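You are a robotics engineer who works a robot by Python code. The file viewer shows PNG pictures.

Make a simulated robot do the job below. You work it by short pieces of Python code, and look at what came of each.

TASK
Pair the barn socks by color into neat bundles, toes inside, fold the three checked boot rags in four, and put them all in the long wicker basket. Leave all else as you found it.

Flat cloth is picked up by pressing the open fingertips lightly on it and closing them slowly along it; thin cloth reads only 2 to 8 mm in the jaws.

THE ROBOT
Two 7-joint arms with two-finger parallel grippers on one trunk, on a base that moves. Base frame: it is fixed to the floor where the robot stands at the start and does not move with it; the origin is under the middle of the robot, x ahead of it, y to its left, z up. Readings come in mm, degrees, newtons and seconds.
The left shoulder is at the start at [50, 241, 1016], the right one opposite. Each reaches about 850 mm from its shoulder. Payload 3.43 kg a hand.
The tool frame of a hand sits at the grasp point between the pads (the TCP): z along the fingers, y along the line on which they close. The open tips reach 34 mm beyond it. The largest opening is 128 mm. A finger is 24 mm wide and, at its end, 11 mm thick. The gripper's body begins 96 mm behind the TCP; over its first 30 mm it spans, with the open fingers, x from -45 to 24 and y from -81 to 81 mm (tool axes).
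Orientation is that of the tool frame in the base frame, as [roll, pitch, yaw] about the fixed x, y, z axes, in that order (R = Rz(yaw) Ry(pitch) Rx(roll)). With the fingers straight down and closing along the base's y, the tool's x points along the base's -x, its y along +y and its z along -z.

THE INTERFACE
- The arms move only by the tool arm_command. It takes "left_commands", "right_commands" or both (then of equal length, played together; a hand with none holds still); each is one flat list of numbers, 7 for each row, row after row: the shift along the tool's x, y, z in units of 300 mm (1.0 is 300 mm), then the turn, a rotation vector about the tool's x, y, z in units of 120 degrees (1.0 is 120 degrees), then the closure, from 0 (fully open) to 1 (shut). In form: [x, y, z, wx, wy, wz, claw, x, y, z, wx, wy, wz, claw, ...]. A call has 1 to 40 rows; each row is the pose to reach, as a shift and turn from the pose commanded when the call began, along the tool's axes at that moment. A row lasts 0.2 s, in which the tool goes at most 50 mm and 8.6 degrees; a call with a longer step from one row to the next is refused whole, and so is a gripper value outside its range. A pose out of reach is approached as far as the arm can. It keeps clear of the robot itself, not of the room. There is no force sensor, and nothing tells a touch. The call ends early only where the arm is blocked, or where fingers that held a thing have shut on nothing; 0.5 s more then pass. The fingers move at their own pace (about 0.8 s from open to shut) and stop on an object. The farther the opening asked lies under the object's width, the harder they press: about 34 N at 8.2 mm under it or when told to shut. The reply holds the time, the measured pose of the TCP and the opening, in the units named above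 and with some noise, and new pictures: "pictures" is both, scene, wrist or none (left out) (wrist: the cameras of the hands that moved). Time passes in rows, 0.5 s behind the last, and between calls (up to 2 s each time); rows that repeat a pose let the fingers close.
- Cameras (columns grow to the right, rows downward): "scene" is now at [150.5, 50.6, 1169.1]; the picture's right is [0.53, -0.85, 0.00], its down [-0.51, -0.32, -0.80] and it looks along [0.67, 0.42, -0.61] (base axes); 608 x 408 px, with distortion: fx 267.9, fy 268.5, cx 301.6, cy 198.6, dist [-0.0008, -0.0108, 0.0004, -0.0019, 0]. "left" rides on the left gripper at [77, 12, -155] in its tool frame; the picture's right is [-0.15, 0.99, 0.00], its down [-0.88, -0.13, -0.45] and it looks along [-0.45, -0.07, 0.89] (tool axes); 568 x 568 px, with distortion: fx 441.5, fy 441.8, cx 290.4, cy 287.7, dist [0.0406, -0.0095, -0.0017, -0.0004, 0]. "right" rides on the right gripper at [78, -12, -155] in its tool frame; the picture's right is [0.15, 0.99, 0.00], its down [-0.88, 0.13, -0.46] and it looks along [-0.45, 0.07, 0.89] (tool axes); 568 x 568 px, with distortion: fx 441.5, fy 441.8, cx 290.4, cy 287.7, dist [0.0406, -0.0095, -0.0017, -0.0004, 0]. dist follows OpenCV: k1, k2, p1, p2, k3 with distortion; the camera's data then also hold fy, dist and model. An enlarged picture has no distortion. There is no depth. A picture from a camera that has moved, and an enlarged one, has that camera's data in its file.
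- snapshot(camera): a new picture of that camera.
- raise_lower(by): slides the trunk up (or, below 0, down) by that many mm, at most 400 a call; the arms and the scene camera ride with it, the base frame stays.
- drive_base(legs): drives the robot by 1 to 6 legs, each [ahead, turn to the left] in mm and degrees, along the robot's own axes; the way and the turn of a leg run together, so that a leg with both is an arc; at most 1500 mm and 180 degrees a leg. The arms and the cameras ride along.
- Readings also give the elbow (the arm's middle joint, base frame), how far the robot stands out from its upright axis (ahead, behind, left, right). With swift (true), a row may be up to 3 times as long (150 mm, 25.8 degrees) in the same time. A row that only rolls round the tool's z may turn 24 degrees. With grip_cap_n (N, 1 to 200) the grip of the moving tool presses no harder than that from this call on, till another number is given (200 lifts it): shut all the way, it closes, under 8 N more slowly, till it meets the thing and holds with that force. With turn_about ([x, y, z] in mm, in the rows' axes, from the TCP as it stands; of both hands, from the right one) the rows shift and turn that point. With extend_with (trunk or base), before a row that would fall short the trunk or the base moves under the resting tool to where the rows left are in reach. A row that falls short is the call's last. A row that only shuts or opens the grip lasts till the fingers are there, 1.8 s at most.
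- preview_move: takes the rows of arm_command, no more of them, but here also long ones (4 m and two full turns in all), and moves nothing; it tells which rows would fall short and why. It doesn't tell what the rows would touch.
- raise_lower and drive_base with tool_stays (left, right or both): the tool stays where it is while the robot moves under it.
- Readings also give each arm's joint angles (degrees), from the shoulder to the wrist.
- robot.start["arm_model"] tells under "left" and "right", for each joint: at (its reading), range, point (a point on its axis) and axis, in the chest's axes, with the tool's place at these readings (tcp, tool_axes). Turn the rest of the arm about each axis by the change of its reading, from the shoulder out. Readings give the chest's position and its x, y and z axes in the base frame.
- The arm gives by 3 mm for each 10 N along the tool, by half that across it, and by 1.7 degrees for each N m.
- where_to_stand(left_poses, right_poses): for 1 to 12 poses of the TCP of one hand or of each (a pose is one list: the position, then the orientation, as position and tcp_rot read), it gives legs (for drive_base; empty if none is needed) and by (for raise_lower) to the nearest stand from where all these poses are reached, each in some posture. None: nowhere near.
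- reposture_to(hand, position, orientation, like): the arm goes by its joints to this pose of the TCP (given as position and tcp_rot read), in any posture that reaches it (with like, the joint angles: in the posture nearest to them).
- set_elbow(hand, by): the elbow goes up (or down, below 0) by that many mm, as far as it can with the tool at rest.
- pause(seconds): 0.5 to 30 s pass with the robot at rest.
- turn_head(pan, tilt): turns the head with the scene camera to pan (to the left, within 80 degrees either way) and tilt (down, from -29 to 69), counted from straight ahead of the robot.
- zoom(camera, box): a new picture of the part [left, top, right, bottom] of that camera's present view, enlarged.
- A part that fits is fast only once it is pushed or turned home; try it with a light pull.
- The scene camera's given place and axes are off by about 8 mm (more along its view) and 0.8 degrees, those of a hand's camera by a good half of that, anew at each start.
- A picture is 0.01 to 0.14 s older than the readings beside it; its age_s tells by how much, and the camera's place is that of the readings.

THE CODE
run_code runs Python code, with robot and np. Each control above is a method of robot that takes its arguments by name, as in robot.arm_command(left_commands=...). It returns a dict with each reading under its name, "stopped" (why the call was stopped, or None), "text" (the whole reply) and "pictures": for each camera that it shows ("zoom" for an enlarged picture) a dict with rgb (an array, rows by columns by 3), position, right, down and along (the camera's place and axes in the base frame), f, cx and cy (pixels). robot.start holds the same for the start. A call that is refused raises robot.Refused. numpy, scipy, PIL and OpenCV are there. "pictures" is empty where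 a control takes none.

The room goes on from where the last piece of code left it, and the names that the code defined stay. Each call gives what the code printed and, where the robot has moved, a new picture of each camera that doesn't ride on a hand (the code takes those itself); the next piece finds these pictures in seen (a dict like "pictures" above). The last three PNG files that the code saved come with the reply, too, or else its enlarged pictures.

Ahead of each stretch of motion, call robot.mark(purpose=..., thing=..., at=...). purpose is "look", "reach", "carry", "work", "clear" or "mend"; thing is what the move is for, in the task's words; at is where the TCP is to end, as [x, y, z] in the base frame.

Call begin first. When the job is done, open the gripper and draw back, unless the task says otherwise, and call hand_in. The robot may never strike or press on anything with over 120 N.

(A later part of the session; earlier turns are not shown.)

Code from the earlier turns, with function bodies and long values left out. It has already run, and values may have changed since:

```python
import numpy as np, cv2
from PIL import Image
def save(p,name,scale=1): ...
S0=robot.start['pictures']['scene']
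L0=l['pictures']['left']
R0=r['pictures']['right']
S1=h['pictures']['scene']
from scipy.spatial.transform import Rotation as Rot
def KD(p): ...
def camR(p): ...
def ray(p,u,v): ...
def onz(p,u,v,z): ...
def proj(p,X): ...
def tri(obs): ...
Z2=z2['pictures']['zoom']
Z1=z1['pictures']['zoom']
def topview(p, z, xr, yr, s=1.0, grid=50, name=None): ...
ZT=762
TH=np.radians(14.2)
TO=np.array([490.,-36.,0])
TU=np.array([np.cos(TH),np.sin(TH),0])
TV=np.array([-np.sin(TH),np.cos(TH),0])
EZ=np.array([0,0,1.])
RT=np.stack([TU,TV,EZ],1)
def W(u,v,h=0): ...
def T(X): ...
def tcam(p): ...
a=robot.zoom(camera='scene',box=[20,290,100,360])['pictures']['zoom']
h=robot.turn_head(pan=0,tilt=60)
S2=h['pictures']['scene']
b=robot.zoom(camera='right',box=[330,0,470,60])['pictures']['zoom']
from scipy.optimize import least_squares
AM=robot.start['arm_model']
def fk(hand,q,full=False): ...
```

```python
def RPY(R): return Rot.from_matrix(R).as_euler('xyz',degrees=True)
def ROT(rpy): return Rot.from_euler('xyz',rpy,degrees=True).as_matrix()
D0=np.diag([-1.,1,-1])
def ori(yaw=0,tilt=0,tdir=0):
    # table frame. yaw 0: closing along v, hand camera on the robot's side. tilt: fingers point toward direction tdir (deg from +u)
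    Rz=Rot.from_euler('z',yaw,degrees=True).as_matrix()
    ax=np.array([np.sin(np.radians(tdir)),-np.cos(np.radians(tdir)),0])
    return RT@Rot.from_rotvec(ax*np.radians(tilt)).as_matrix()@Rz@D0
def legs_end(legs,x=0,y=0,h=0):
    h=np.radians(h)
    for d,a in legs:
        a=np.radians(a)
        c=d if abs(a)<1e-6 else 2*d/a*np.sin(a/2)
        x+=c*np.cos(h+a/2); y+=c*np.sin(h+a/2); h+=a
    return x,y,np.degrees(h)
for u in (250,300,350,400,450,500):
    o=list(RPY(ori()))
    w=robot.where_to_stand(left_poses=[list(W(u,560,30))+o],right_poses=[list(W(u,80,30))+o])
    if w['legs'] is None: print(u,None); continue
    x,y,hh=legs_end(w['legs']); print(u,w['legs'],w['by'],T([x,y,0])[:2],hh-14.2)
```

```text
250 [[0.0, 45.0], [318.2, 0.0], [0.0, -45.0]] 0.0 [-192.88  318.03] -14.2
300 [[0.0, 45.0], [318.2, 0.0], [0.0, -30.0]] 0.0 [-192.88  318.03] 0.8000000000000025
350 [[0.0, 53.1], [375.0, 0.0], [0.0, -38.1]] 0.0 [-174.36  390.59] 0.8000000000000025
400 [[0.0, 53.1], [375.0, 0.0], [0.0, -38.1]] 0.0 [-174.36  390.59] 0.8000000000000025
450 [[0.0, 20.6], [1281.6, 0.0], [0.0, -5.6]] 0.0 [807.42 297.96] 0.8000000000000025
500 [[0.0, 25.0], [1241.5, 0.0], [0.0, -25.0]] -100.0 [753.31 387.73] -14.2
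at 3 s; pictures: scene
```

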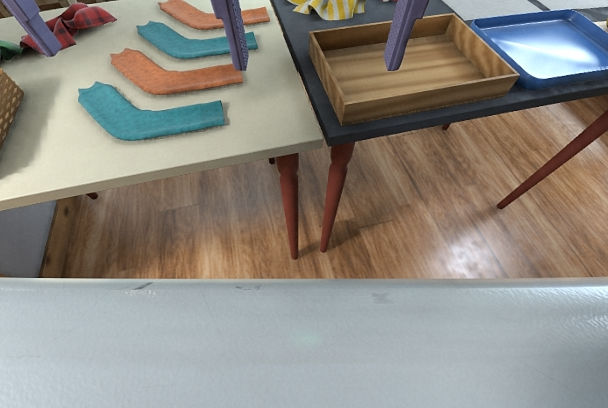

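```python
goal=W(-200,312)[:2]
def res(x):
    e=legs_end([(x[0],x[1]),(x[2],14.2-x[1])],0.9,1.5,0.1); return [e[0]-goal[0],e[1]-goal[1],(x[0]-30)*0.2]
s=least_squares(res,[50,50,250]).x; print(s)
LEGS=[[s[0],s[1]],[s[2],14.2-s[1]]]
for k in np.linspace(0,1,6):
    x,y,hh=legs_end([LEGS[0],(LEGS[1][0]*k,LEGS[1][1]*k)]); Rz=Rot.from_euler('z',hh,degrees=True).as_matrix()
    print(round(hh-14.2,1),T([x,y,0])[:2],T(Rz@[500,480,0]+[x,y,0])[:2],T(Rz@[183,540,0]+[x,y,0])[:2])
def ik(hand,P,R,q0,chest_p,chest_R,w=0.02,marg=2):
    m=AM[hand]; rg=np.array(m['range']); p=chest_R.T@(P-chest_p); Rr=chest_R.T@R; q0=np.clip(np.array(q0,float),rg[:,0]+marg+.01,rg[:,1]-marg-.01)
    def f(q):
        a,b=fk(hand,q); return np.r_[a-p,Rot.from_matrix(b@Rr.T).as_rotvec()*300,(q-q0)*w]
    s=least_squares(f,q0,bounds=(rg[:,0]+marg,rg[:,1]-marg),max_nfev=60)
    return s.x,np.linalg.norm(s.fun[:6])
CP=W(-200,312,1016-ZT)
for hand,P,R in [('left',W(447,309,32),ori(35,25,35)),('left',W(447,309,32),ori(-55,25,-30)),('left',W(213,413,32),ori(35,0)),('left',W(213,413,32),ori(35,25,35)),('right',W(345,120,32),ori(90)),('right',W(345,120,32),ori(-90)),('right',W(111,225,32),ori(90)),('right',W(111,225,32),ori(-90)),('right',W(462,70,32),ori(0,20)),('left',W(430,850,32),ori(0,35,25))]:
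    q,e=ik(hand,P,R,AM[hand]['at'],CP,RT); print(hand,T(P),q.round(0),round(e,1),T(RT@fk(hand,q,True)[2][3]+CP).round(0))
```

```text
[ 30.    76.15 293.76]
62.0 [-440.74  166.37] [-629.27  833.34] [-831.28  581.78]
49.6 [-407.74  214.84] [-448.77  906.74] [-700.05  704.38]
37.2 [-365.12  255.11] [-256.72  939.69] [-545.57  795.96]
24.8 [-314.84  285.29] [-62.08 930.66] [-375.04  852.27]
12.4 [-259.26  303.98] [126.09 880.08] [-196.4   870.67]
-0.0 [-200.97  310.3 ] [299.03 790.3 ] [-17.97 850.3 ]
left [447. 309.  32.] [-64. 145.  62. 105.  81. -57. 104.] 203.0 [ 91. 716. 361.]
left [447. 309.  32.] [-64. 145.  57. 100.  93. -37.  10.] 141.5 [ 92. 717. 360.]
left [213. 413.  32.] [-64. 145.  64. 114. 105. -69. 107.] 31.4 [ 91. 716. 362.]
left [213. 413.  32.] [-64. 145.  66. 129.  80. -78. 127.] 63.2 [ 91. 716. 363.]
right [345. 120.  32.] [ 127.   21. -145.  115.  -98.   42. -170.] 148.9 [ 94. -28. 418.]
right [345. 120.  32.] [ 110.   28. -121.   79.  -67.   74.  -48.] 0.0 [117. -61. 343.]
right [111. 225.  32.] [  87.   30.  -84.  129.  -90.   96. -170.] 10.7 [128. -68. 242.]
right [111. 225.  32.] [ 125.   24. -121.  128.  -71.   60.    0.] 0.0 [ 93. -37. 414.]
right [462.  70.  32.] [ 103.   30. -115.   67.  -84.   62. -144.] 0.0 [121. -71. 308.]
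left [430. 850.  32.] [-60. 127.  32.  72.  93. -38.  21.] 0.0 [ 28. 794. 337.]
at 3 s; pictures: none, as the robot has not moved
```

```python
rng=np.random.default_rng(0)
def allik(hand,P,R,cp,cR,n=30):
    rg=np.array(AM[hand]['range']); out=[]
    for i in range(n):
        q,e=ik(hand,P,R,rng.uniform(rg[:,0],rg[:,1]),cp,cR,w=0.005)
        if e<2: out.append(q)
    return sorted(out,key=lambda q:q[0])
for hand,P,R in [('left',W(213,413,32),ori(35,0)),('left',W(447,309,32),ori(35,30,35)),('left',W(447,309,32),ori(-55,25,-30))]:
    print(T(P))
    for q in allik(hand,P,R,CP,RT,40): print(hand,q.round(0),T(RT@fk(hand,q,True)[2][3]+CP).round(0))
```

```text
[213. 413.  32.]
left [  68.   26.  -61.  108.   76. -113.  109.] [118. 675. 155.]
left [  68.   26.  -61.  108.   76. -113.  109.] [118. 675. 155.]
left [  68.   26.  -61.  108.   76. -113.  109.] [118. 675. 155.]
left [  68.   26.  -61.  108.   76. -113.  109.] [118. 675. 155.]
left [  68.   26.  -61.  108.   76. -113.  109.] [118. 675. 155.]
left [  68.   26.  -61.  108.   76. -113.  109.] [118. 675. 155.]
left [  68.   26.  -61.  108.   76. -113.  109.] [118. 675. 155.]
left [  68.   26.  -61.  108. -104.  113.  -71.] [118. 675. 155.]
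left [ 82.  31. -78. 108. -94.  99. -69.] [124. 696. 221.]
left [ 83.  31. -79. 108. -94.  99. -69.] [124. 697. 223.]
left [ 84.  31. -80. 108.  87. -98. 111.] [124. 697. 228.]
left [ 90.  32. -88. 108.  91. -92. 112.] [124. 700. 257.]
left [ 94.  32. -92. 108. -87.  89. -69.] [123. 700. 271.]
left [ 107.   30. -108.  108.  -78.   77.  -70.] [117. 691. 331.]
left [ 121.   24. -124.  108.  113.  -64.  105.] [104. 663. 394.]
left [ 126.   20. -131.  108.  118.  -58.  102.] [ 97. 647. 417.]
[447. 309.  32.]
left [ 71. -21. -39.  38.   2. -96.  71.] [124. 430. 176.]
left [ 71. -21. -39.  38.   2. -96.  71.] [124. 430. 176.]
left [ 71. -21. -39.  38.   2. -96.  71.] [124. 430. 176.]
left [ 71. -21. -40.  38.   3. -96.  72.] [125. 431. 177.]
left [ 72. -20. -42.  38.   6. -96.  72.] [127. 434. 178.]
left [ 73. -19. -48.  38.  12. -96.  75.] [131. 440. 184.]
left [ 77. -16. -60.  38.  26. -95.  79.] [138. 451. 199.]
left [ 80. -15. -68.  38.  35. -93.  82.] [142. 456. 210.]
left [ 80. -15. -70.  38.  36. -93.  82.] [142. 457. 212.]
left [  91.  -13.  -98.   38. -113.   84.  -91.] [147. 462. 257.]
left [  92.  -14. -100.   38.   69.  -84.   89.] [147. 461. 260.]
left [  93.  -14. -104.   38.   73.  -82.   90.] [146. 460. 265.]
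left [  95.  -14. -110.   38. -100.   80.  -90.] [145. 458. 275.]
left [  96.  -15. -110.   38.   80.  -80.   90.] [145. 457. 276.]
left [  96.  -15. -112.   38.  -99.   79.  -90.] [144. 457. 277.]
left [  97.  -15. -114.   38.  -96.   78.  -90.] [143. 455. 281.]
left [  98.  -16. -118.   38.  -91.   77.  -90.] [142. 452. 287.]
left [ 100.  -16. -122.   38.   93.  -75.   90.] [140. 449. 292.]
left [ 103.  -19. -134.   38.  -74.   71.  -90.] [134. 438. 306.]
left [ 104.  -20. -138.   38.  -69.   69.  -91.] [131. 433. 310.]
left [ 105.  -20. -139.   38.  -68.   69.  -91.] [131. 433. 311.]
[447. 309.  32.]
left [ 57. -21.  -5.  61.  -2. -95. -36.] [103. 440. 114.]
left [  60.  -10.  -24.   61. -162.   94.  155.] [122. 489. 118.]
left [ 62.  -7. -30.  61.  24. -92. -22.] [128. 504. 124.]
left [  63.   -5.  -34.   61. -151.   91.  161.] [132. 514. 129.]
left [ 65.  -2. -40.  61.  35. -89. -16.] [137. 528. 137.]
left [ 66.  -1. -43.  61.  38. -88. -15.] [139. 534. 143.]
left [ 69.   2. -50.  61.  44. -86. -12.] [144. 547. 155.]
left [ 74.   5. -60.  61.  54. -81.  -8.] [151. 562. 176.]
left [ 74.   5. -62.  61.  55. -81.  -7.] [151. 564. 180.]
left [ 86.   9. -85.  61.  75. -69.  -2.] [159. 581. 235.]
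left [ 92.   9. -96.  61.  85. -63.  -1.] [159. 581. 265.]
left [  96.    8. -103.   61.   91.  -59.   -0.] [158. 578. 283.]
left [  96.    8. -104.   61.   91.  -59.   -0.] [158. 578. 283.]
left [ 113.   -2. -139.   61.  -48.   40.  170.] [141. 530. 360.]
left [ 113.   -2. -139.   61.  -48.   40.  170.] [141. 530. 360.]
at 3 s; pictures: none, as the robot has not moved
```

```python
goal=W(-188,315)[:2]
def res(x):
    e=legs_end([(40,x[0]),(x[1],0),(60,14.1-x[0])],0.9,1.5,0.1); return [e[0]-goal[0],e[1]-goal[1]]
s=least_squares(res,[50,250]).x; print(s)
robot.mark(purpose='reach',thing='barn socks',at=[float(x) for x in W(290,705,216)])
d=robot.drive_base(legs=[[40,float(s[0])],[float(s[1]),0],[60,float(14.1-s[0])]])
print(d['text']); print(T(d['chest position']))
save(d['pictures']['scene'],'s.png',2.5)
```

```text
[ 50.14 226.09]
t: 9.0
left_position: [589.4, 725.3, 978.5]
left_tcp_rot: [180.0, 0.3, -165.5]
left_width: 128.1
left_joint angles: [-34.0, 131.7, 39.4, 80.1, 123.4, -93.0, 16.6]
left_elbow: [288.9, 720.0, 1187.0]
right_position: [591.8, 307.0, 1023.2]
right_tcp_rot: [180.0, 0.0, -165.4]
right_width: 128.1
right_joint angles: [129.4, 13.7, -93.0, 88.6, -51.8, 97.1, -103.7]
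right_elbow: [581.0, 11.0, 1210.0]
trunk travel left (down, up): [-188.0, 213.0]
robot x, y, heading: [230.4, 222.3, 14.5]
stands out: [520.0, 280.0, 540.0, 350.0]
chest position: [228.4, 224.1, 1016.4]
chest axes: [[0.9677, 0.2522, -0.0001], [-0.2522, 0.9677, 0.0001], [0.0001, -0.0001, 1.0]]
head pan, tilt: [0.0, 59.9]
[-189.8   316.33  254.4 ]
at 9 s; pictures: scene, s.png
```

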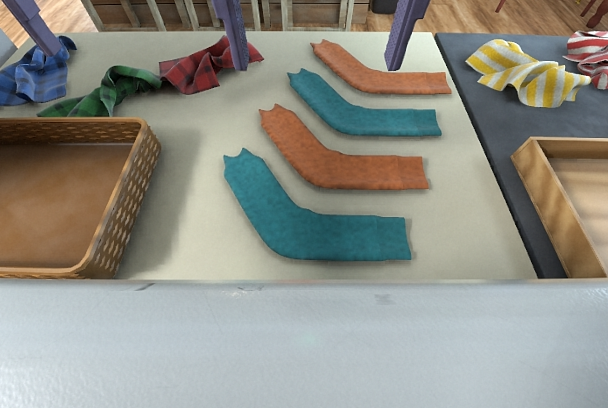

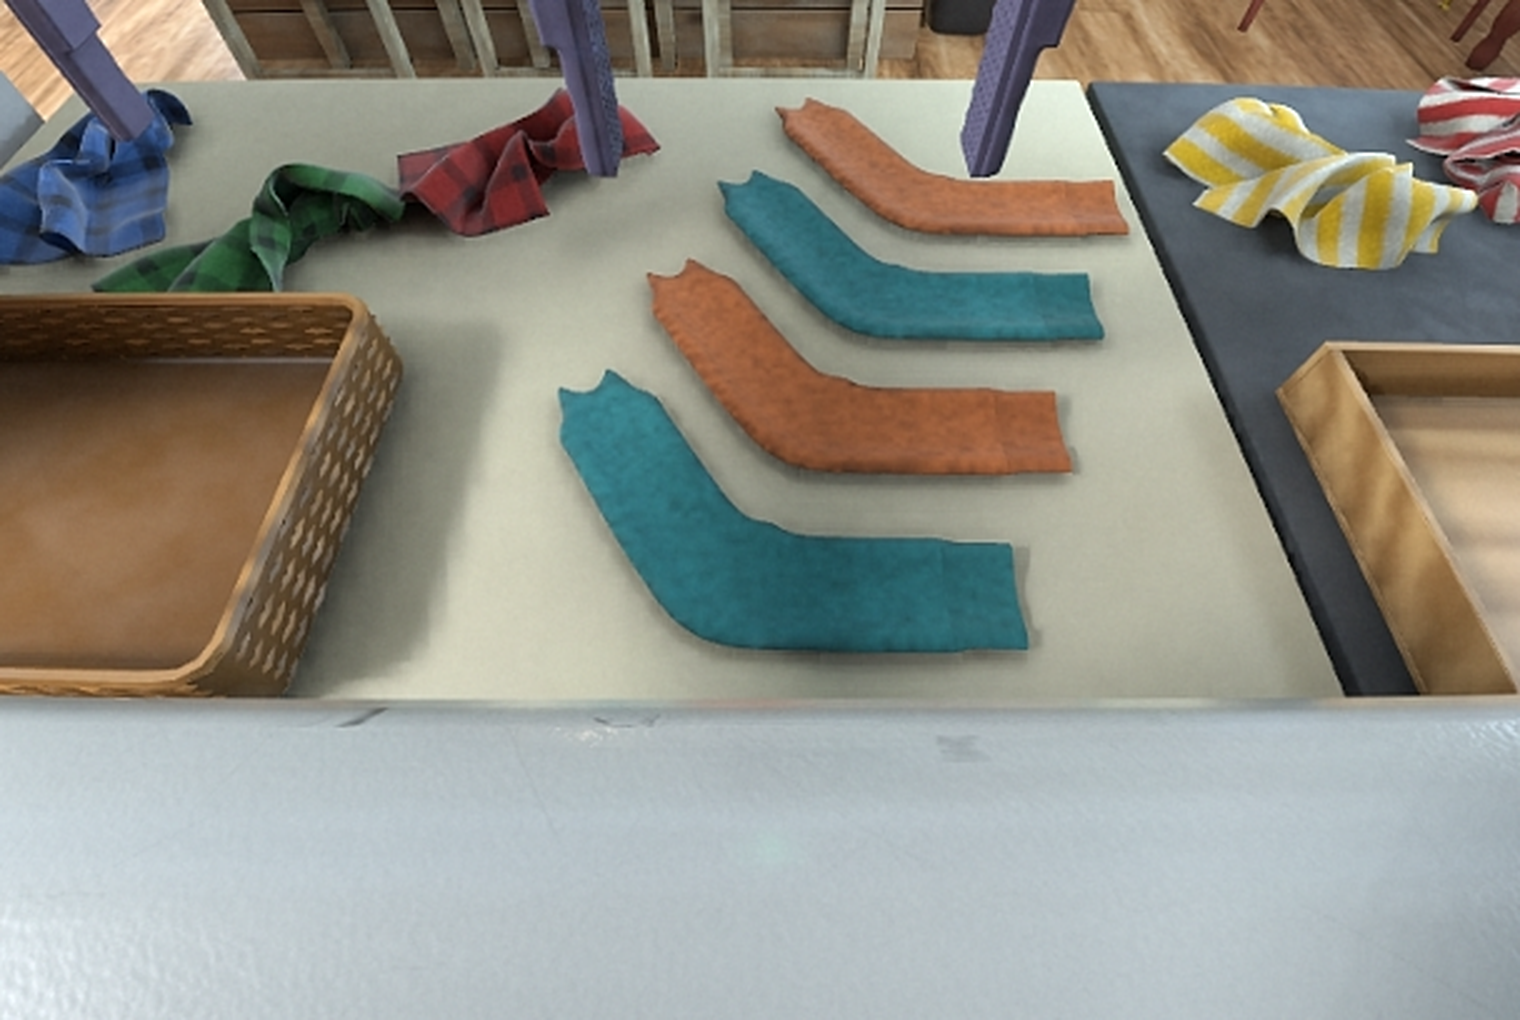

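```python
def snap(c): return robot.snapshot(camera=c)['pictures'][c]
S3=d['pictures']['scene']; L1=snap('left'); R1=snap('right')
save(L1,'l.png',1.5); save(R1,'r.png',1.5)
topview(tcam(S3),4,(0,700),(-50,700),1.6,name='t.png')
```

```text
at 9 s; pictures: l.png, r.png, t.png
```

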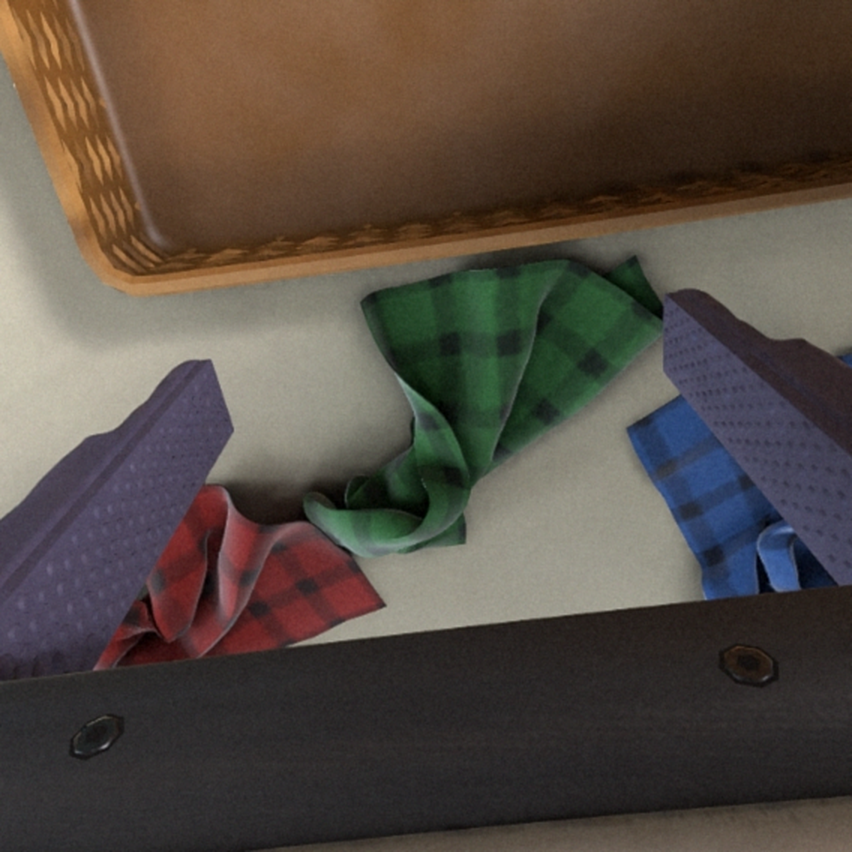

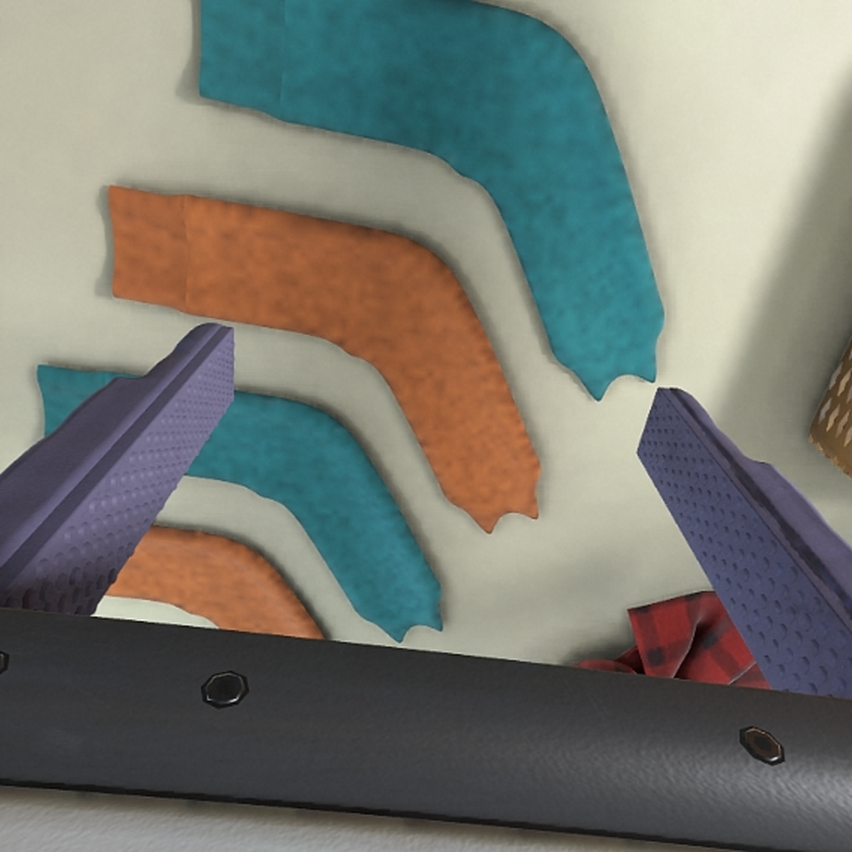

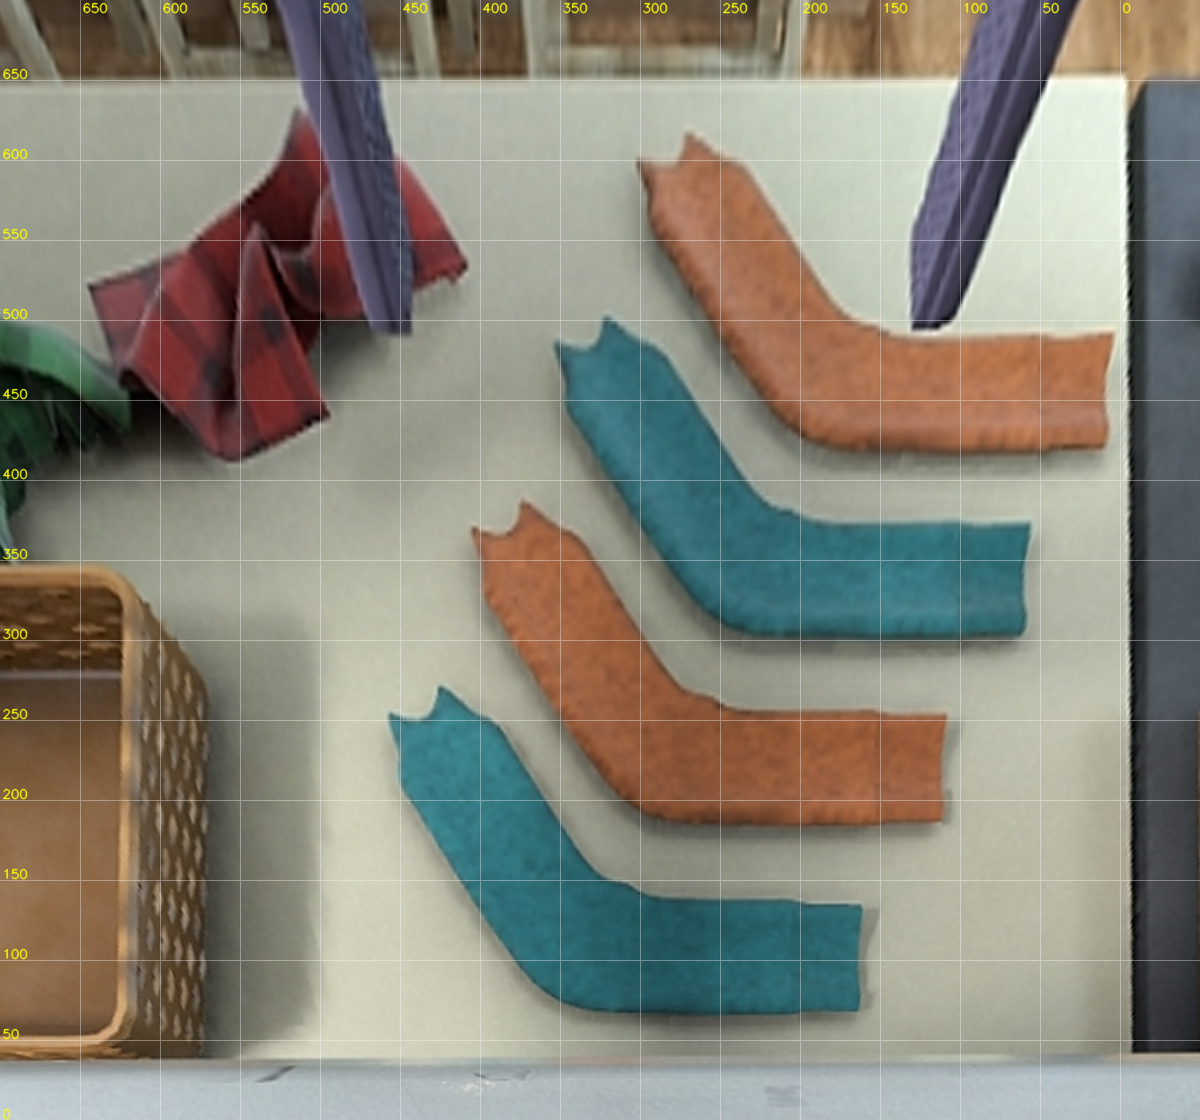

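```python
CAL={'scene':np.zeros(6),'left':np.zeros(6),'right':np.zeros(6)}
def corr(p,c):
    R=camR(p); q=dict(p); q['position']=np.array(p['position'])+R@c[:3]
    R2=R@Rot.from_rotvec(np.radians(c[3:])).as_matrix(); q['right'],q['down'],q['along']=R2.T; return q
def o(p,c,u,v,s=1): return (p,c,(u+.5)/s-.5,(v+.5)/s-.5)
sc,le,ri='scene','left','right'
PTS={
's1a':[o(Z2,sc,82,167),o(L0,le,592,462,1.5),o(R1,ri,655,382,1.5),o(S3,sc,559,390,2.5),o(S2,sc,194,222,2.5)],
's1b':[o(Z2,sc,122,164),o(L0,le,551,502,1.5),o(R1,ri,600,401,1.5),o(S3,sc,609,370,2.5),o(S2,sc,240,203,2.5)],
's2a':[o(Z2,sc,175,119),o(R1,ri,537,518,1.5),o(S3,sc,647,273,2.5),o(S2,sc,275,136,2.5)],
's2b':[o(Z2,sc,210,116),o(R1,ri,491,533,1.5),o(S3,sc,690,259,2.5),o(S2,sc,315,119,2.5)],
's3a':[o(Z2,sc,250,78),o(R1,ri,441,630,1.5),o(S3,sc,718,181,2.5),o(S2,sc,341,64,2.5)],
's3b':[o(Z2,sc,282,76),o(R1,ri,401,642,1.5),o(S3,sc,754,170,2.5),o(S2,sc,375,52,2.5)],
'c1f':[o(Z2,sc,374,307),o(R0,ri,633,556,1.5),o(S1,sc,167,761,2.5),o(R1,ri,200,95,1.5),o(S3,sc,1013,545,2.5)],
'c2n':[o(Z2,sc,451,282),o(R0,ri,565,613,1.5),o(R1,ri,109,185,1.5),o(S3,sc,1071,471,2.5)],
'c2f':[o(Z2,sc,455,230),o(R1,ri,113,296,1.5),o(S3,sc,1056,392,2.5)],
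'c3n':[o(R1,ri,38,365,1.5),o(S3,sc,1103,338,2.5)],
'red':[o(L1,le,386,605,1.5),o(S3,sc,398,156,2.5)],
'grn':[o(L1,le,636,255,1.5),o(S3,sc,93,288,2.5)],
'blu':[o(L1,le,627,431,1.5),o(S3,sc,164,237,2.5)],
'tfr':[o(S0,sc,1146,768,2.5),o(R0,ri,381,403,1.5),o(S1,sc,505,745,2.5),o(S2,sc,806,346,2.5)],
'tbr':[o(S1,sc,267,420,2.5),o(S3,sc,1081,80,2.5)],
'tbl':[o(Z1,sc,160,124),o(S3,sc,98,82,2.5)],
}
PTS.pop('tbl')
def bundle(PTS,extra=None,verbose=True):
    names=list(PTS); X0=np.array([tri([(p,u,v) for p,c,u,v in PTS[n]])[0] for n in names])
    def f(x):
        cal={'scene':x[:6],'left':x[6:12],'right':x[12:18]}; X=x[18:].reshape(-1,3)
        r=[x[:6]/[5,5,8,.5,.5,.5],x[6:12]/[3,3,4,.3,.3,.3],x[12:18]/[3,3,4,.3,.3,.3]]
        for n,Xi in zip(names,X):
            for p,c,u,v in PTS[n]: r.append((proj(corr(p,cal[c]),Xi)[0]-[u,v])/p['f']/0.003)
        if extra: r.append(extra(cal,dict(zip(names,X))))
        return np.concatenate(r)
    s=least_squares(f,np.r_[np.zeros(18),X0.ravel()],loss='soft_l1')
    cal={'scene':s.x[:6],'left':s.x[6:12],'right':s.x[12:18]}; X=dict(zip(names,s.x[18:].reshape(-1,3)))
    if verbose:
        print(cal,np.sqrt(np.mean(s.fun**2)))
        for n in names: print(n,T(X[n]))
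    return cal,X
CAL,XP=bundle(PTS)
```

```text
{'scene': array([-1.85,  0.76, -5.95,  0.4 , -0.19,  0.04]), 'left': array([ 0.66,  2.39, 18.1 , -0.1 ,  0.05, -0.03]), 'right': array([-2.55, -2.82,  0.17,  0.08, -0.05, -0.03])} 1.5605900610566572
s1a [245.07 457.19  19.09]
s1b [264.67 425.85  16.68]
s2a [362.04 407.12  16.62]
s2b [381.14 375.25  15.3 ]
s3a [478.24 355.82  16.48]
s3b [498.97 324.98  13.53]
c1f [125.25 171.33  24.67]
c2n [178.44 121.15  21.  ]
c2f [239.57 120.49  25.88]
c3n [295.34  68.98  18.68]
red [518.94 647.57  13.87]
grn [304.97 811.88  24.52]
blu [406.65 809.31  16.68]
tfr [-10.21   3.71  15.05]
tbr [658.04  -6.07   8.82]
at 9 s; pictures: none, as the robot has not moved
```

```python
nm={id(v):k for k,v in dict(Z1=Z1,Z2=Z2,L0=L0,L1=L1,R0=R0,R1=R1,S0=S0,S1=S1,S2=S2,S3=S3).items()}
for n in PTS:
    print(n,[(nm[id(p)],tuple((proj(corr(p,CAL[c]),XP[n])[0]-[u,v]).round(1).tolist())) for p,c,u,v in PTS[n]])
for n in PTS:
    print(n,[(nm[id(p)],T(onz(p,u,v,ZT+10))[:2].round(0).tolist()) for p,c,u,v in PTS[n]])
for p,c in ((L1,'left'),(R1,'right')):
    P=np.array(d[c+'_position']); R=ROT(d[c+'_tcp_rot'])
    print(c,(proj(p,[P+R@[x,y,34] for y in (-64,64) for x in (-12,12)])*1.5).round(0).tolist(), (np.array(p['position'])-P)@R)
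    print((proj(S3,[P+R@[x,y,34] for y in (-64,64) for x in (-12,12)])*2.5).round(0).tolist())
```

```text
s1a [('Z2', (0.7, -1.2)), ('L0', (0.4, -0.6)), ('R1', (0.3, -0.4)), ('S3', (0.0, -0.4)), ('S2', (0.5, -0.1))]
s1b [('Z2', (-0.1, -1.2)), ('L0', (0.3, -0.2)), ('R1', (-0.8, -0.3)), ('S3', (-0.1, -0.1)), ('S2', (-0.1, 0.1))]
s2a [('Z2', (-0.7, -0.9)), ('R1', (0.5, 0.3)), ('S3', (0.2, 0.4)), ('S2', (0.3, -0.2))]
s2b [('Z2', (-0.9, -0.7)), ('R1', (-1.2, 0.1)), ('S3', (-0.0, -0.0)), ('S2', (-0.4, 0.5))]
s3a [('Z2', (0.7, -0.6)), ('R1', (0.8, 0.1)), ('S3', (0.2, 0.2)), ('S2', (0.1, -0.1))]
s3b [('Z2', (-0.6, -0.2)), ('R1', (-0.4, 0.2)), ('S3', (0.1, 0.1)), ('S2', (-0.2, 0.2))]
c1f [('Z2', (1.4, 1.6)), ('R0', (0.3, -0.0)), ('S1', (-0.2, -0.1)), ('R1', (-0.8, -0.3)), ('S3', (-1.1, -0.2))]
c2n [('Z2', (-0.5, -1.3)), ('R0', (-0.5, 0.2)), ('R1', (0.5, 0.2)), ('S3', (0.3, 0.4))]
c2f [('Z2', (1.9, -0.1)), ('R1', (-0.1, -0.5)), ('S3', (-0.6, -0.2))]
c3n [('R1', (0.8, 0.1)), ('S3', (0.7, 0.0))]
red [('L1', (0.0, -0.0)), ('S3', (0.0, -0.0))]
grn [('L1', (-0.5, 1.4)), ('S3', (-0.9, 12.9))]
blu [('L1', (0.1, -0.1)), ('S3', (0.1, -0.1))]
tfr [('S0', (-0.1, -0.0)), ('R0', (-0.0, 0.1)), ('S1', (-0.2, 0.1)), ('S2', (0.5, 0.0))]
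tbr [('S1', (-0.0, -0.6)), ('S3', (-0.1, 0.3))]
s1a [('Z2', [249.0, 455.0]), ('L0', [250.0, 461.0]), ('R1', [252.0, 465.0]), ('S3', [247.0, 455.0]), ('S2', [245.0, 454.0])]
s1b [('Z2', [265.0, 421.0]), ('L0', [269.0, 427.0]), ('R1', [271.0, 433.0]), ('S3', [265.0, 422.0]), ('S2', [261.0, 419.0])]
s2a [('Z2', [362.0, 402.0]), ('R1', [370.0, 412.0]), ('S3', [363.0, 404.0]), ('S2', [355.0, 401.0])]
s2b [('Z2', [379.0, 369.0]), ('R1', [388.0, 381.0]), ('S3', [379.0, 371.0]), ('S2', [374.0, 367.0])]
s3a [('Z2', [476.0, 352.0]), ('R1', [489.0, 360.0]), ('S3', [477.0, 353.0]), ('S2', [468.0, 349.0])]
s3b [('Z2', [492.0, 319.0]), ('R1', [507.0, 329.0]), ('S3', [493.0, 322.0]), ('S2', [483.0, 316.0])]
c1f [('Z2', [140.0, 170.0]), ('R0', [142.0, 178.0]), ('S1', [136.0, 169.0]), ('R1', [129.0, 170.0]), ('S3', [130.0, 163.0])]
c2n [('Z2', [187.0, 117.0]), ('R0', [194.0, 126.0]), ('R1', [183.0, 119.0]), ('S3', [184.0, 115.0])]
c2f [('Z2', [256.0, 118.0]), ('R1', [249.0, 116.0]), ('S3', [248.0, 111.0])]
c3n [('R1', [303.0, 66.0]), ('S3', [298.0, 65.0])]
red [('L1', [524.0, 644.0]), ('S3', [511.0, 639.0])]
grn [('L1', [301.0, 821.0]), ('S3', [346.0, 832.0])]
blu [('L1', [408.0, 815.0]), ('S3', [405.0, 802.0])]
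tfr [('S0', [-7.0, 1.0]), ('R0', [-4.0, 5.0]), ('S1', [-11.0, -1.0]), ('S2', [-11.0, 2.0])]
tbr [('S1', [627.0, -9.0]), ('S3', [642.0, -2.0])]
left [[244.0, 436.0], [222.0, 367.0], [644.0, 382.0], [644.0, 307.0]] [  77.09   11.88 -156.51]
[[110.0, 100.0], [87.0, 128.0], [-110.0, 113.0], [-138.0, 141.0]]
right [[224.0, 386.0], [224.0, 311.0], [626.0, 440.0], [648.0, 371.0]] [  77.94  -11.21 -154.9 ]
[[956.0, 128.0], [967.0, 168.0], [612.0, 128.0], [605.0, 168.0]]
at 9 s; pictures: none, as the robot has not moved
```

```python
PTS.pop('grn')
def toolcam(c):
    if c=='left': pos,ri_,dn,al=[77,12,-155],[-0.15,0.99,0],[-0.88,-0.13,-0.45],[-0.45,-0.07,0.89]
    p={'left':L0,'right':R0}[c]; P=np.array(robot.start[c+'_position']); R=ROT(robot.start[c+'_tcp_rot'])
    return p,P,R
KN=[]
for c,px in (('left',[(232,429),(211,360),(665,371),(665,293)]),('right',[(234,401),(234,328),(638,452),(659,388)])):
    p,P,R=toolcam(c)
    for X,(u,v) in zip([P+R@[x,y,34] for y in (-64,64) for x in (-12,12)],px): KN.append((X,)+o(p,c,u,v,1.5))
P=np.array(d['right_position']); R=ROT(d['right_tcp_rot'])
KN.append((P+R@[12,-64,34],)+o(S3,sc,970,176,2.5)); KN.append((P+R@[12,64,34],)+o(S3,sc,616,176,2.5))
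def extra(cal,X):
    return np.concatenate([(proj(corr(p,cal[c]),Xk)[0]-[u,v])/p['f']/0.005 for Xk,p,c,u,v in KN]+[[(X['tfr'][2]-X['tbr'][2])/1.0,(X['s1a'][2]-X['s3a'][2])/1.5,(X['s1b'][2]-X['s3b'][2])/1.5]])
def bundle(PTS,extra=None,verbose=True):
    names=list(PTS); X0=np.array([tri([(p,u,v) for p,c,u,v in PTS[n]])[0] for n in names])
    def f(x):
        cal={'scene':x[:6],'left':x[6:12],'right':x[12:18]}; X=x[18:].reshape(-1,3)
        r=[x[:6]/[5,5,12,.6,.6,.6],x[6:12]/[4,4,12,.5,.5,.5],x[12:18]/[4,4,12,.5,.5,.5]]
        for n,Xi in zip(names,X):
            for p,c,u,v in PTS[n]: r.append((proj(corr(p,cal[c]),Xi)[0]-[u,v])/p['f']/0.002)
        if extra: r.append(extra(cal,dict(zip(names,X))))
        return np.concatenate(r)
    s=least_squares(f,np.r_[np.zeros(18),X0.ravel()],loss='soft_l1')
    cal={'scene':s.x[:6],'left':s.x[6:12],'right':s.x[12:18]}; X=dict(zip(names,s.x[18:].reshape(-1,3)))
    if verbose:
        print(cal,np.sqrt(np.mean(s.fun**2)))
        for n in names: print(n,T(X[n]))
    return cal,X
CAL,XP=bundle(PTS,extra); print(extra(CAL,XP))
```

```text
{'scene': array([-1.61,  2.81, -5.55,  0.53, -0.18,  0.08]), 'left': array([-2.  ,  1.45, 14.17, -0.05,  0.24,  0.02]), 'right': array([-3.1 , -4.7 ,  0.5 , -0.02, -0.03, -0.  ])} 0.5453536830437027
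s1a [244.56 456.88  18.4 ]
s1b [264.04 425.42  16.14]
s2a [360.56 406.26  17.17]
s2b [379.66 374.44  15.79]
s3a [475.48 354.81  18.  ]
s3b [495.52 324.05  15.53]
c1f [124.49 170.94  24.01]
c2n [177.54 120.89  20.5 ]
c2f [238.53 120.28  25.53]
c3n [294.27  68.67  18.22]
red [517.52 646.31  14.6 ]
blu [405.92 809.2   16.13]
tfr [-9.18  2.92 11.96]
tbr [652.35  -5.36  11.65]
[ 0.54  0.7  -0.43 -0.92 -0.45  0.69 -0.07 -0.32  0.07  0.03  0.23 -0.38 -0.28  0.74  0.21 -0.54 -0.63 -0.03 -0.14  0.05  0.31  0.26  0.41]
at 9 s; pictures: none, as the robot has not moved
```

```python
ZT=774.
from scipy.interpolate import PchipInterpolator
from scipy.spatial.transform import Slerp
ST=dict(d)
def cam(p,c): return tcam(corr(p,CAL[c]))
def look(c='scene'): return cam(snap(c),c)
def zoom(c,box): return cam(robot.zoom(camera=c,box=[int(b) for b in box])['pictures']['zoom'],c) if False else zc(robot.zoom(camera=c,box=[int(b) for b in box])['pictures']['zoom'],c)
def zc(p,c): return tcam(corr(p,CAL[c]))
def chest(): return np.array(ST['chest position']),np.array(ST['chest axes']).T
def tipT(hand,st=None):
    st=st or ST; P=np.array(st[hand+'_position']); R=ROT(st[hand+'_tcp_rot']); return T(P+34*R[:,2])
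CMD={}
def sync(hands=('left','right')):
    for h in hands: CMD[h]=[tipT(h),ROT(ST[h+'_tcp_rot']),CMD[h][2] if h in CMD else 128.]
sync()
def status():
    if ST.get('stopped'): print('STOPPED',ST['stopped'])
    for h in ('left','right'):
        print(h,'tip',tipT(h).round(1),'err',(tipT(h)-CMD[h][0]).round(1),'rot err %.1f'%np.degrees(Rot.from_matrix(ROT(ST[h+'_tcp_rot'])@CMD[h][1].T).magnitude()),'w',ST[h+'_width'],'q',np.round(ST[h+'_joint angles']).astype(int).tolist(),'elb',T(ST[h+'_elbow']).round(0))
    print('t',ST['t'],'chest',T(ST['chest position']).round(0))
def traj(hand,keys,n):
    # keys: (row, tip[u,v,h] or None, R or None, opening mm or None); smooth through them
    p,R,w=CMD[hand]; ts=[0];ps=[np.array(p,float)];Rs=[R];ws=[w]
    for k in keys:
        k=list(k)+[None]*(4-len(k))
        ts.append(k[0]); ps.append(ps[-1] if k[1] is None else np.array(k[1],float)); Rs.append(Rs[-1] if k[2] is None else k[2]); ws.append(ws[-1] if k[3] is None else k[3])
    t=np.minimum(np.arange(1,n+1),ts[-1])
    tt=np.r_[-1e3,ts,ts[-1]+1e3]; pp=np.array([ps[0]]+ps+[ps[-1]])
    P=0.7*PchipInterpolator(tt,pp)(t)+0.3*np.stack([np.interp(t,ts,np.array(ps)[:,i]) for i in range(3)],1)
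    Rr=Slerp(ts,Rot.from_matrix(np.array(Rs)))(t).as_matrix()
    return P,Rr,np.interp(t,ts,ws)
def rows(hand,tr):
    p,R0,_=CMD[hand]; P0=W(*p)-34*R0[:,2]; out=[]
    for P,R,w in zip(*tr):
        X=W(*P)-34*R[:,2]
        out.append(np.r_[R0.T@(X-P0)/300,Rot.from_matrix(R0.T@R).as_rotvec(degrees=True)/120,np.clip(1-w/128.,0,1)])
    return np.array(out)
def steps(hand,tr):
    p,R0,_=CMD[hand]; Rs=np.array([R0]+list(tr[1])); X=np.array([W(*q) for q in [p]+list(tr[0])])-34*Rs[:,:,2]
    return np.linalg.norm(np.diff(X,axis=0),axis=1).max(), max(np.degrees(Rot.from_matrix(a.T@b).magnitude()) for a,b in zip(Rs,Rs[1:]))
def go(left=None,right=None,preview=False,quiet=False,**kw):
    global ST
    K={h:k for h,k in (('left',left),('right',right)) if k}
    n=int(max(k[-1][0] for k in K.values())); tr={h:traj(h,k,n) for h,k in K.items()}
    args={h+'_commands':[round(float(x),5) for x in rows(h,tr[h]).ravel()] for h in K}
    sp={h:tuple(round(float(x),1) for x in steps(h,tr[h])) for h in K}
    if preview:
        print(sp); r=robot.preview_move(**args); print(r['text']); return r
    r=robot.arm_command(**args,**kw); ST=dict(r)
    for h in K: CMD[h]=[tr[h][0][-1],tr[h][1][-1],tr[h][2][-1]]
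    if not quiet or r['stopped']: status()
    if r['stopped']: print(r['text'][:600])
    return r
def mark(purpose,thing,p): robot.mark(purpose=purpose,thing=thing,at=[round(float(x),1) for x in W(p[0],p[1],p[2]+34)])
def ikT(hand,tip,R,q0=None,**kw):
    cp,cR=chest(); q,e=ik(hand,W(*tip)-34*R[:,2],R,ST[hand+'_joint angles'] if q0 is None else q0,cp,cR,**kw); return q,e
def armT(hand,q):
    cp,cR=chest(); a,b,pts=fk(hand,q,True); return T(cp+cR@(a+34*b[:,2])),T(cp+pts@cR.T)
S3c=cam(S3,'scene'); R1c=cam(R1,'right')
topview(S3c,5,(0,700),(-50,700),1.6,name='t.png')
qL=[95,8,-100,65,90,-60,0]
Rtoe=ori(-55,25,-55)
for tip in [(470,330,0),(470,330,60),(400,420,120),(240,430,0)]:
    q,e=ikT('left',tip,Rtoe,qL); print(tip,q.round(0),round(e,1))
q1,e=ikT('left',(400,420,120),Rtoe,qL); q0=np.array(ST['left_joint angles'])
for k in np.linspace(0,1,9):
    a,pts=armT('left',q0+(q1-q0)*k); print(a.round(0),pts[3].round(0),pts[5].round(0))
```

```text
(470, 330, 0) [ 92.  12. -93.  54. 100. -64. -15.] 0.0
(470, 330, 60) [ 97.  11. -91.  52. 102. -70. -16.] 0.0
(400, 420, 120) [105.  34. -91.  80. 105. -75.  -9.] 0.0
(240, 430, 0) [ 100.   54. -101.  125.   86.  -60.   17.] 0.0
[283. 714. 171.] [-10. 782. 413.] [282. 714. 441.]
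[251. 813. 175.] [-80. 824. 390.] [216. 832. 442.]
[225. 862. 137.] [-125.  853.  337.] [164. 914. 395.]
[232. 852.  80.] [-132.  867.  271.] [154. 945. 321.]
[271. 790.  35.] [-101.  864.  214.] [191. 922. 257.]
[324. 692.  24.] [-42. 846. 184.] [255. 851. 231.]
[366. 582.  44.] [ 28. 813. 192.] [314. 746. 252.]
[388. 485.  80.] [ 87. 769. 238.] [343. 627. 305.]
[400. 420. 120.] [118. 715. 311.] [335. 513. 365.]
at 9 s; pictures: t.png
```

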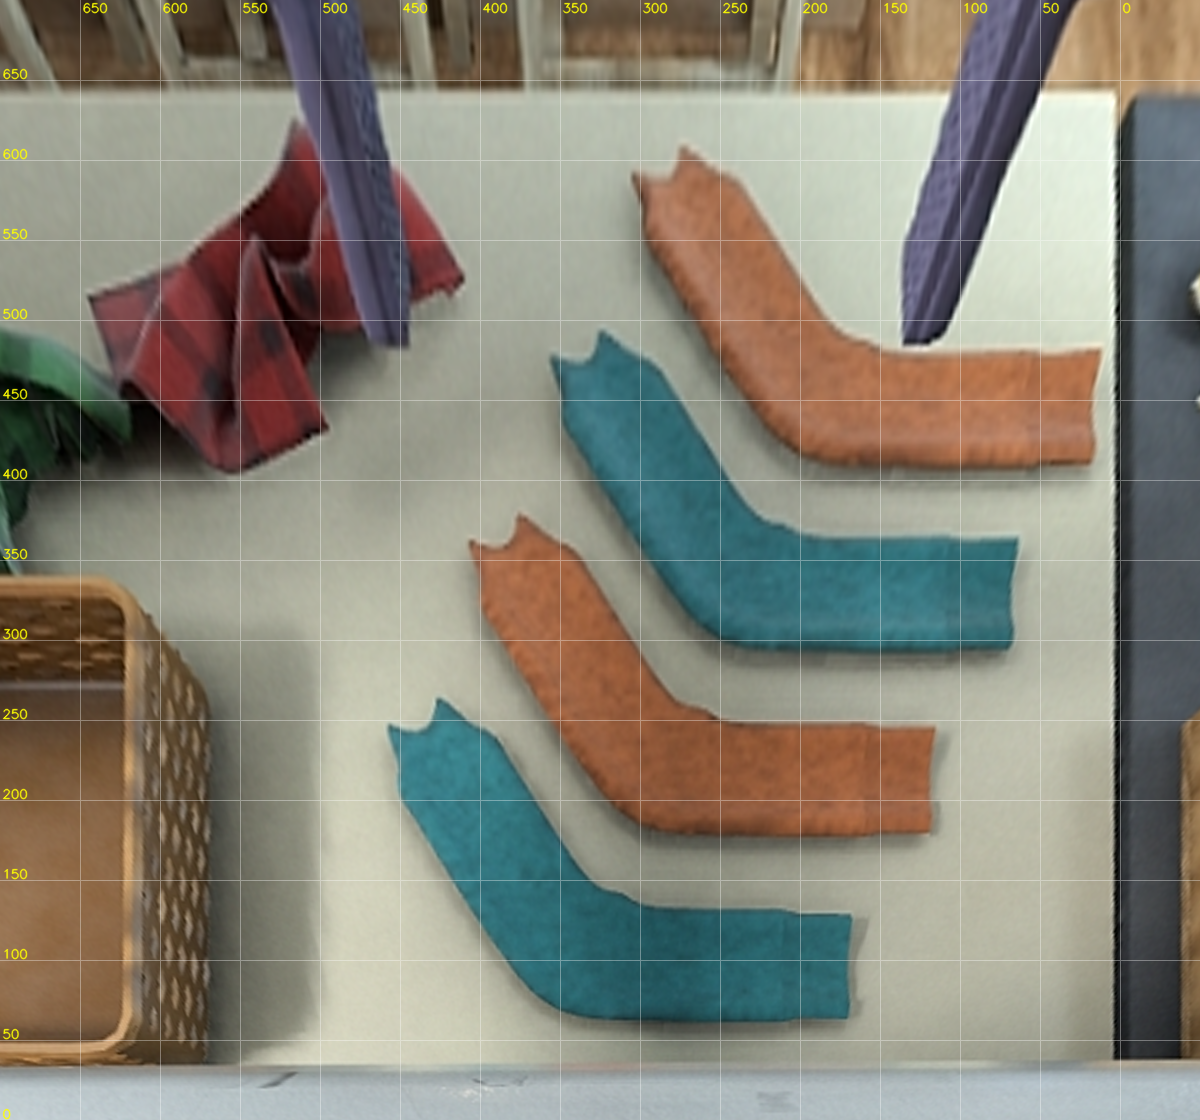

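```python
res_=[]
for tip in [(300,480,200),(260,500,200),(300,480,240),(330,450,180),(260,520,160),(220,520,200)]:
  for j1 in (90,110,130,145):
    for R,nm_ in ((ori(-55,25,-55),'a'),(ori(-30,10,-55),'b')):
        q1,e=ikT('left',tip,R,[j1,45,-j1,100,110,-75,0],w=0.05)
        if e>2: continue
        A=[armT('left',q0+(q1-q0)*k) for k in np.linspace(0,1,21)]
        res_.append((min(a[0][2] for a in A),max(max(a[0][1],a[1][5][1]) for a in A),tip,nm_,q1.round(0).tolist()))
for r_ in sorted(res_,key=lambda r:-r[0])[:25]: print(round(r_[0]),round(r_[1]),r_[2:])
```

```text
144 868 ((220, 520, 200), 'a', [112.0, 64.0, -75.0, 115.0, 114.0, -91.0, 2.0])
142 879 ((220, 520, 200), 'a', [129.0, 64.0, -96.0, 115.0, 119.0, -84.0, -1.0])
139 890 ((220, 520, 200), 'a', [146.0, 62.0, -116.0, 115.0, 124.0, -78.0, -5.0])
136 895 ((220, 520, 200), 'a', [156.0, 59.0, -129.0, 115.0, 129.0, -73.0, -9.0])
127 886 ((260, 500, 200), 'a', [111.0, 57.0, -78.0, 107.0, 111.0, -89.0, 1.0])
127 895 ((260, 500, 200), 'a', [127.0, 57.0, -97.0, 107.0, 118.0, -82.0, -2.0])
127 922 ((300, 480, 240), 'a', [127.0, 47.0, -96.0, 93.0, 120.0, -85.0, -6.0])
126 917 ((300, 480, 240), 'a', [115.0, 47.0, -79.0, 93.0, 112.0, -92.0, -2.0])
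125 902 ((260, 500, 200), 'a', [141.0, 55.0, -115.0, 107.0, 125.0, -74.0, -7.0])
125 925 ((300, 480, 240), 'a', [138.0, 45.0, -112.0, 93.0, 128.0, -78.0, -10.0])
123 928 ((300, 480, 240), 'a', [145.0, 43.0, -122.0, 93.0, 134.0, -73.0, -14.0])
123 907 ((260, 500, 200), 'a', [149.0, 52.0, -126.0, 107.0, 130.0, -69.0, -11.0])
122 900 ((220, 520, 200), 'b', [134.0, 51.0, -103.0, 105.0, 122.0, -93.0, 25.0])
122 894 ((220, 520, 200), 'b', [119.0, 51.0, -84.0, 105.0, 116.0, -102.0, 30.0])
120 907 ((220, 520, 200), 'b', [147.0, 47.0, -121.0, 105.0, 130.0, -85.0, 19.0])
118 911 ((220, 520, 200), 'b', [155.0, 43.0, -132.0, 105.0, 135.0, -80.0, 14.0])
111 912 ((300, 480, 200), 'a', [124.0, 50.0, -98.0, 99.0, 117.0, -80.0, -5.0])
110 916 ((300, 480, 200), 'a', [136.0, 48.0, -114.0, 99.0, 125.0, -73.0, -9.0])
110 906 ((300, 480, 200), 'a', [111.0, 50.0, -80.0, 99.0, 109.0, -88.0, -1.0])
109 920 ((300, 480, 200), 'a', [143.0, 45.0, -124.0, 99.0, 131.0, -68.0, -13.0])
109 878 ((260, 520, 160), 'a', [107.0, 62.0, -79.0, 111.0, 109.0, -86.0, -2.0])
108 888 ((260, 520, 160), 'a', [123.0, 62.0, -99.0, 111.0, 114.0, -78.0, -5.0])
106 897 ((260, 520, 160), 'a', [139.0, 60.0, -118.0, 111.0, 120.0, -71.0, -9.0])
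106 917 ((260, 500, 200), 'b', [131.0, 43.0, -104.0, 96.0, 121.0, -92.0, 22.0])
105 912 ((260, 500, 200), 'b', [118.0, 44.0, -86.0, 96.0, 113.0, -100.0, 27.0])
at 9 s; pictures: none, as the robot has not moved
```

```python
R=ori(-55,25,-55); tip=(260,500,200)
mark('reach','far teal barn sock',tip)
ST=dict(robot.reposture_to(hand='left',position=[float(x) for x in W(*tip)-34*R[:,2]],orientation=[float(x) for x in RPY(R)],like=[127,57,-97,107,118,-82,-2]))
CMD['left']=[np.array(tip,float),R,128.]; status()
FA=np.radians(33); F=np.array([np.cos(FA),np.sin(FA),0]); N=np.array([np.sin(FA),-np.cos(FA),0]); V=np.array([0,1.,0]); U=np.array([1.,0,0])
Rtoe=ori(-57,15,-57); Rcuff=ori(0,0)
toe3=np.array([485.5,339.4,0]); cuff3=np.array([329,68.,0])
gL=toe3-F*(16+22)+N*4; gR=cuff3+V*(10+22)
kl=[(5,(390,385,120),ori(-57,19,-57),70),(9,gL+[0,0,30],Rtoe,44)]
kr=[(5,(275,165,120),ori(0,0),70),(9,gR+[0,0,30],Rcuff,44)]
go(kl,kr,preview=True);
```

```text
left tip [260.5 499.8 199.9] err [ 0.5 -0.2 -0.1] rot err 0.3 w 128.1 q [126, 57, -96, 107, 117, -82, -2] elb [  9. 807. 349.]
right tip [182.7 307.7 215.4] err [-0.2  0.1  0.2] rot err 0.0 w 128.1 q [130, 14, -93, 89, -52, 97, -104] elb [ 99.  23. 437.]
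t 14.9 chest [-190.  316.  243.]
{'left': (47.0, 1.3), 'right': (47.3, 0.1)}
every row is in reach
at 15 s; pictures: scene
```

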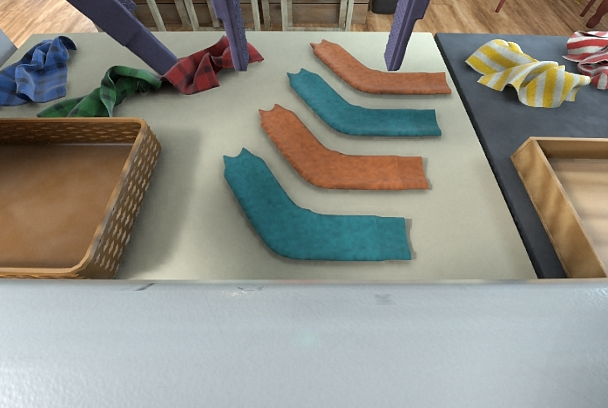

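```python
mark('reach','far teal barn sock',gL+[0,0,30])
kl=[(5,(385,390,125),ori(-57,19,-57),70),(10,gL+[0,0,30],Rtoe,44)]
kr=[(5,(270,175,125),ori(0,0),70),(10,gR+[0,0,30],Rcuff,44)]
go(kl,kr)
def hands(s=1.5):
    global Lp,Rp
    Lp=look('left'); Rp=look('right'); im=np.hstack([Lp['rgb'],Rp['rgb']])
    Image.fromarray(im).resize((int(im.shape[1]*s),int(im.shape[0]*s)),Image.LANCZOS).save('h.png')
def scene(s=2.5):
    global Sp
    Sp=look('scene'); im=Sp['rgb'][:290]; Image.fromarray(im).resize((int(im.shape[1]*s),int(im.shape[0]*s)),Image.LANCZOS).save('s.png')
hands(); scene()
```

```text
left tip [455.4 315.1  30. ] err [-0.4 -0.3 -0. ] rot err 0.2 w 43.9 q [99, 0, -102, 38, 110, -76, -21] elb [165. 538. 286.]
right tip [328.7  99.9  29.4] err [-0.3 -0.1 -0.6] rot err 0.3 w 43.6 q [109, 38, -108, 86, -74, 85, -134] elb [ 106. -100.  320.]
t 17.5 chest [-190.  317.  242.]
at 18 s; pictures: scene, h.png, s.png
```

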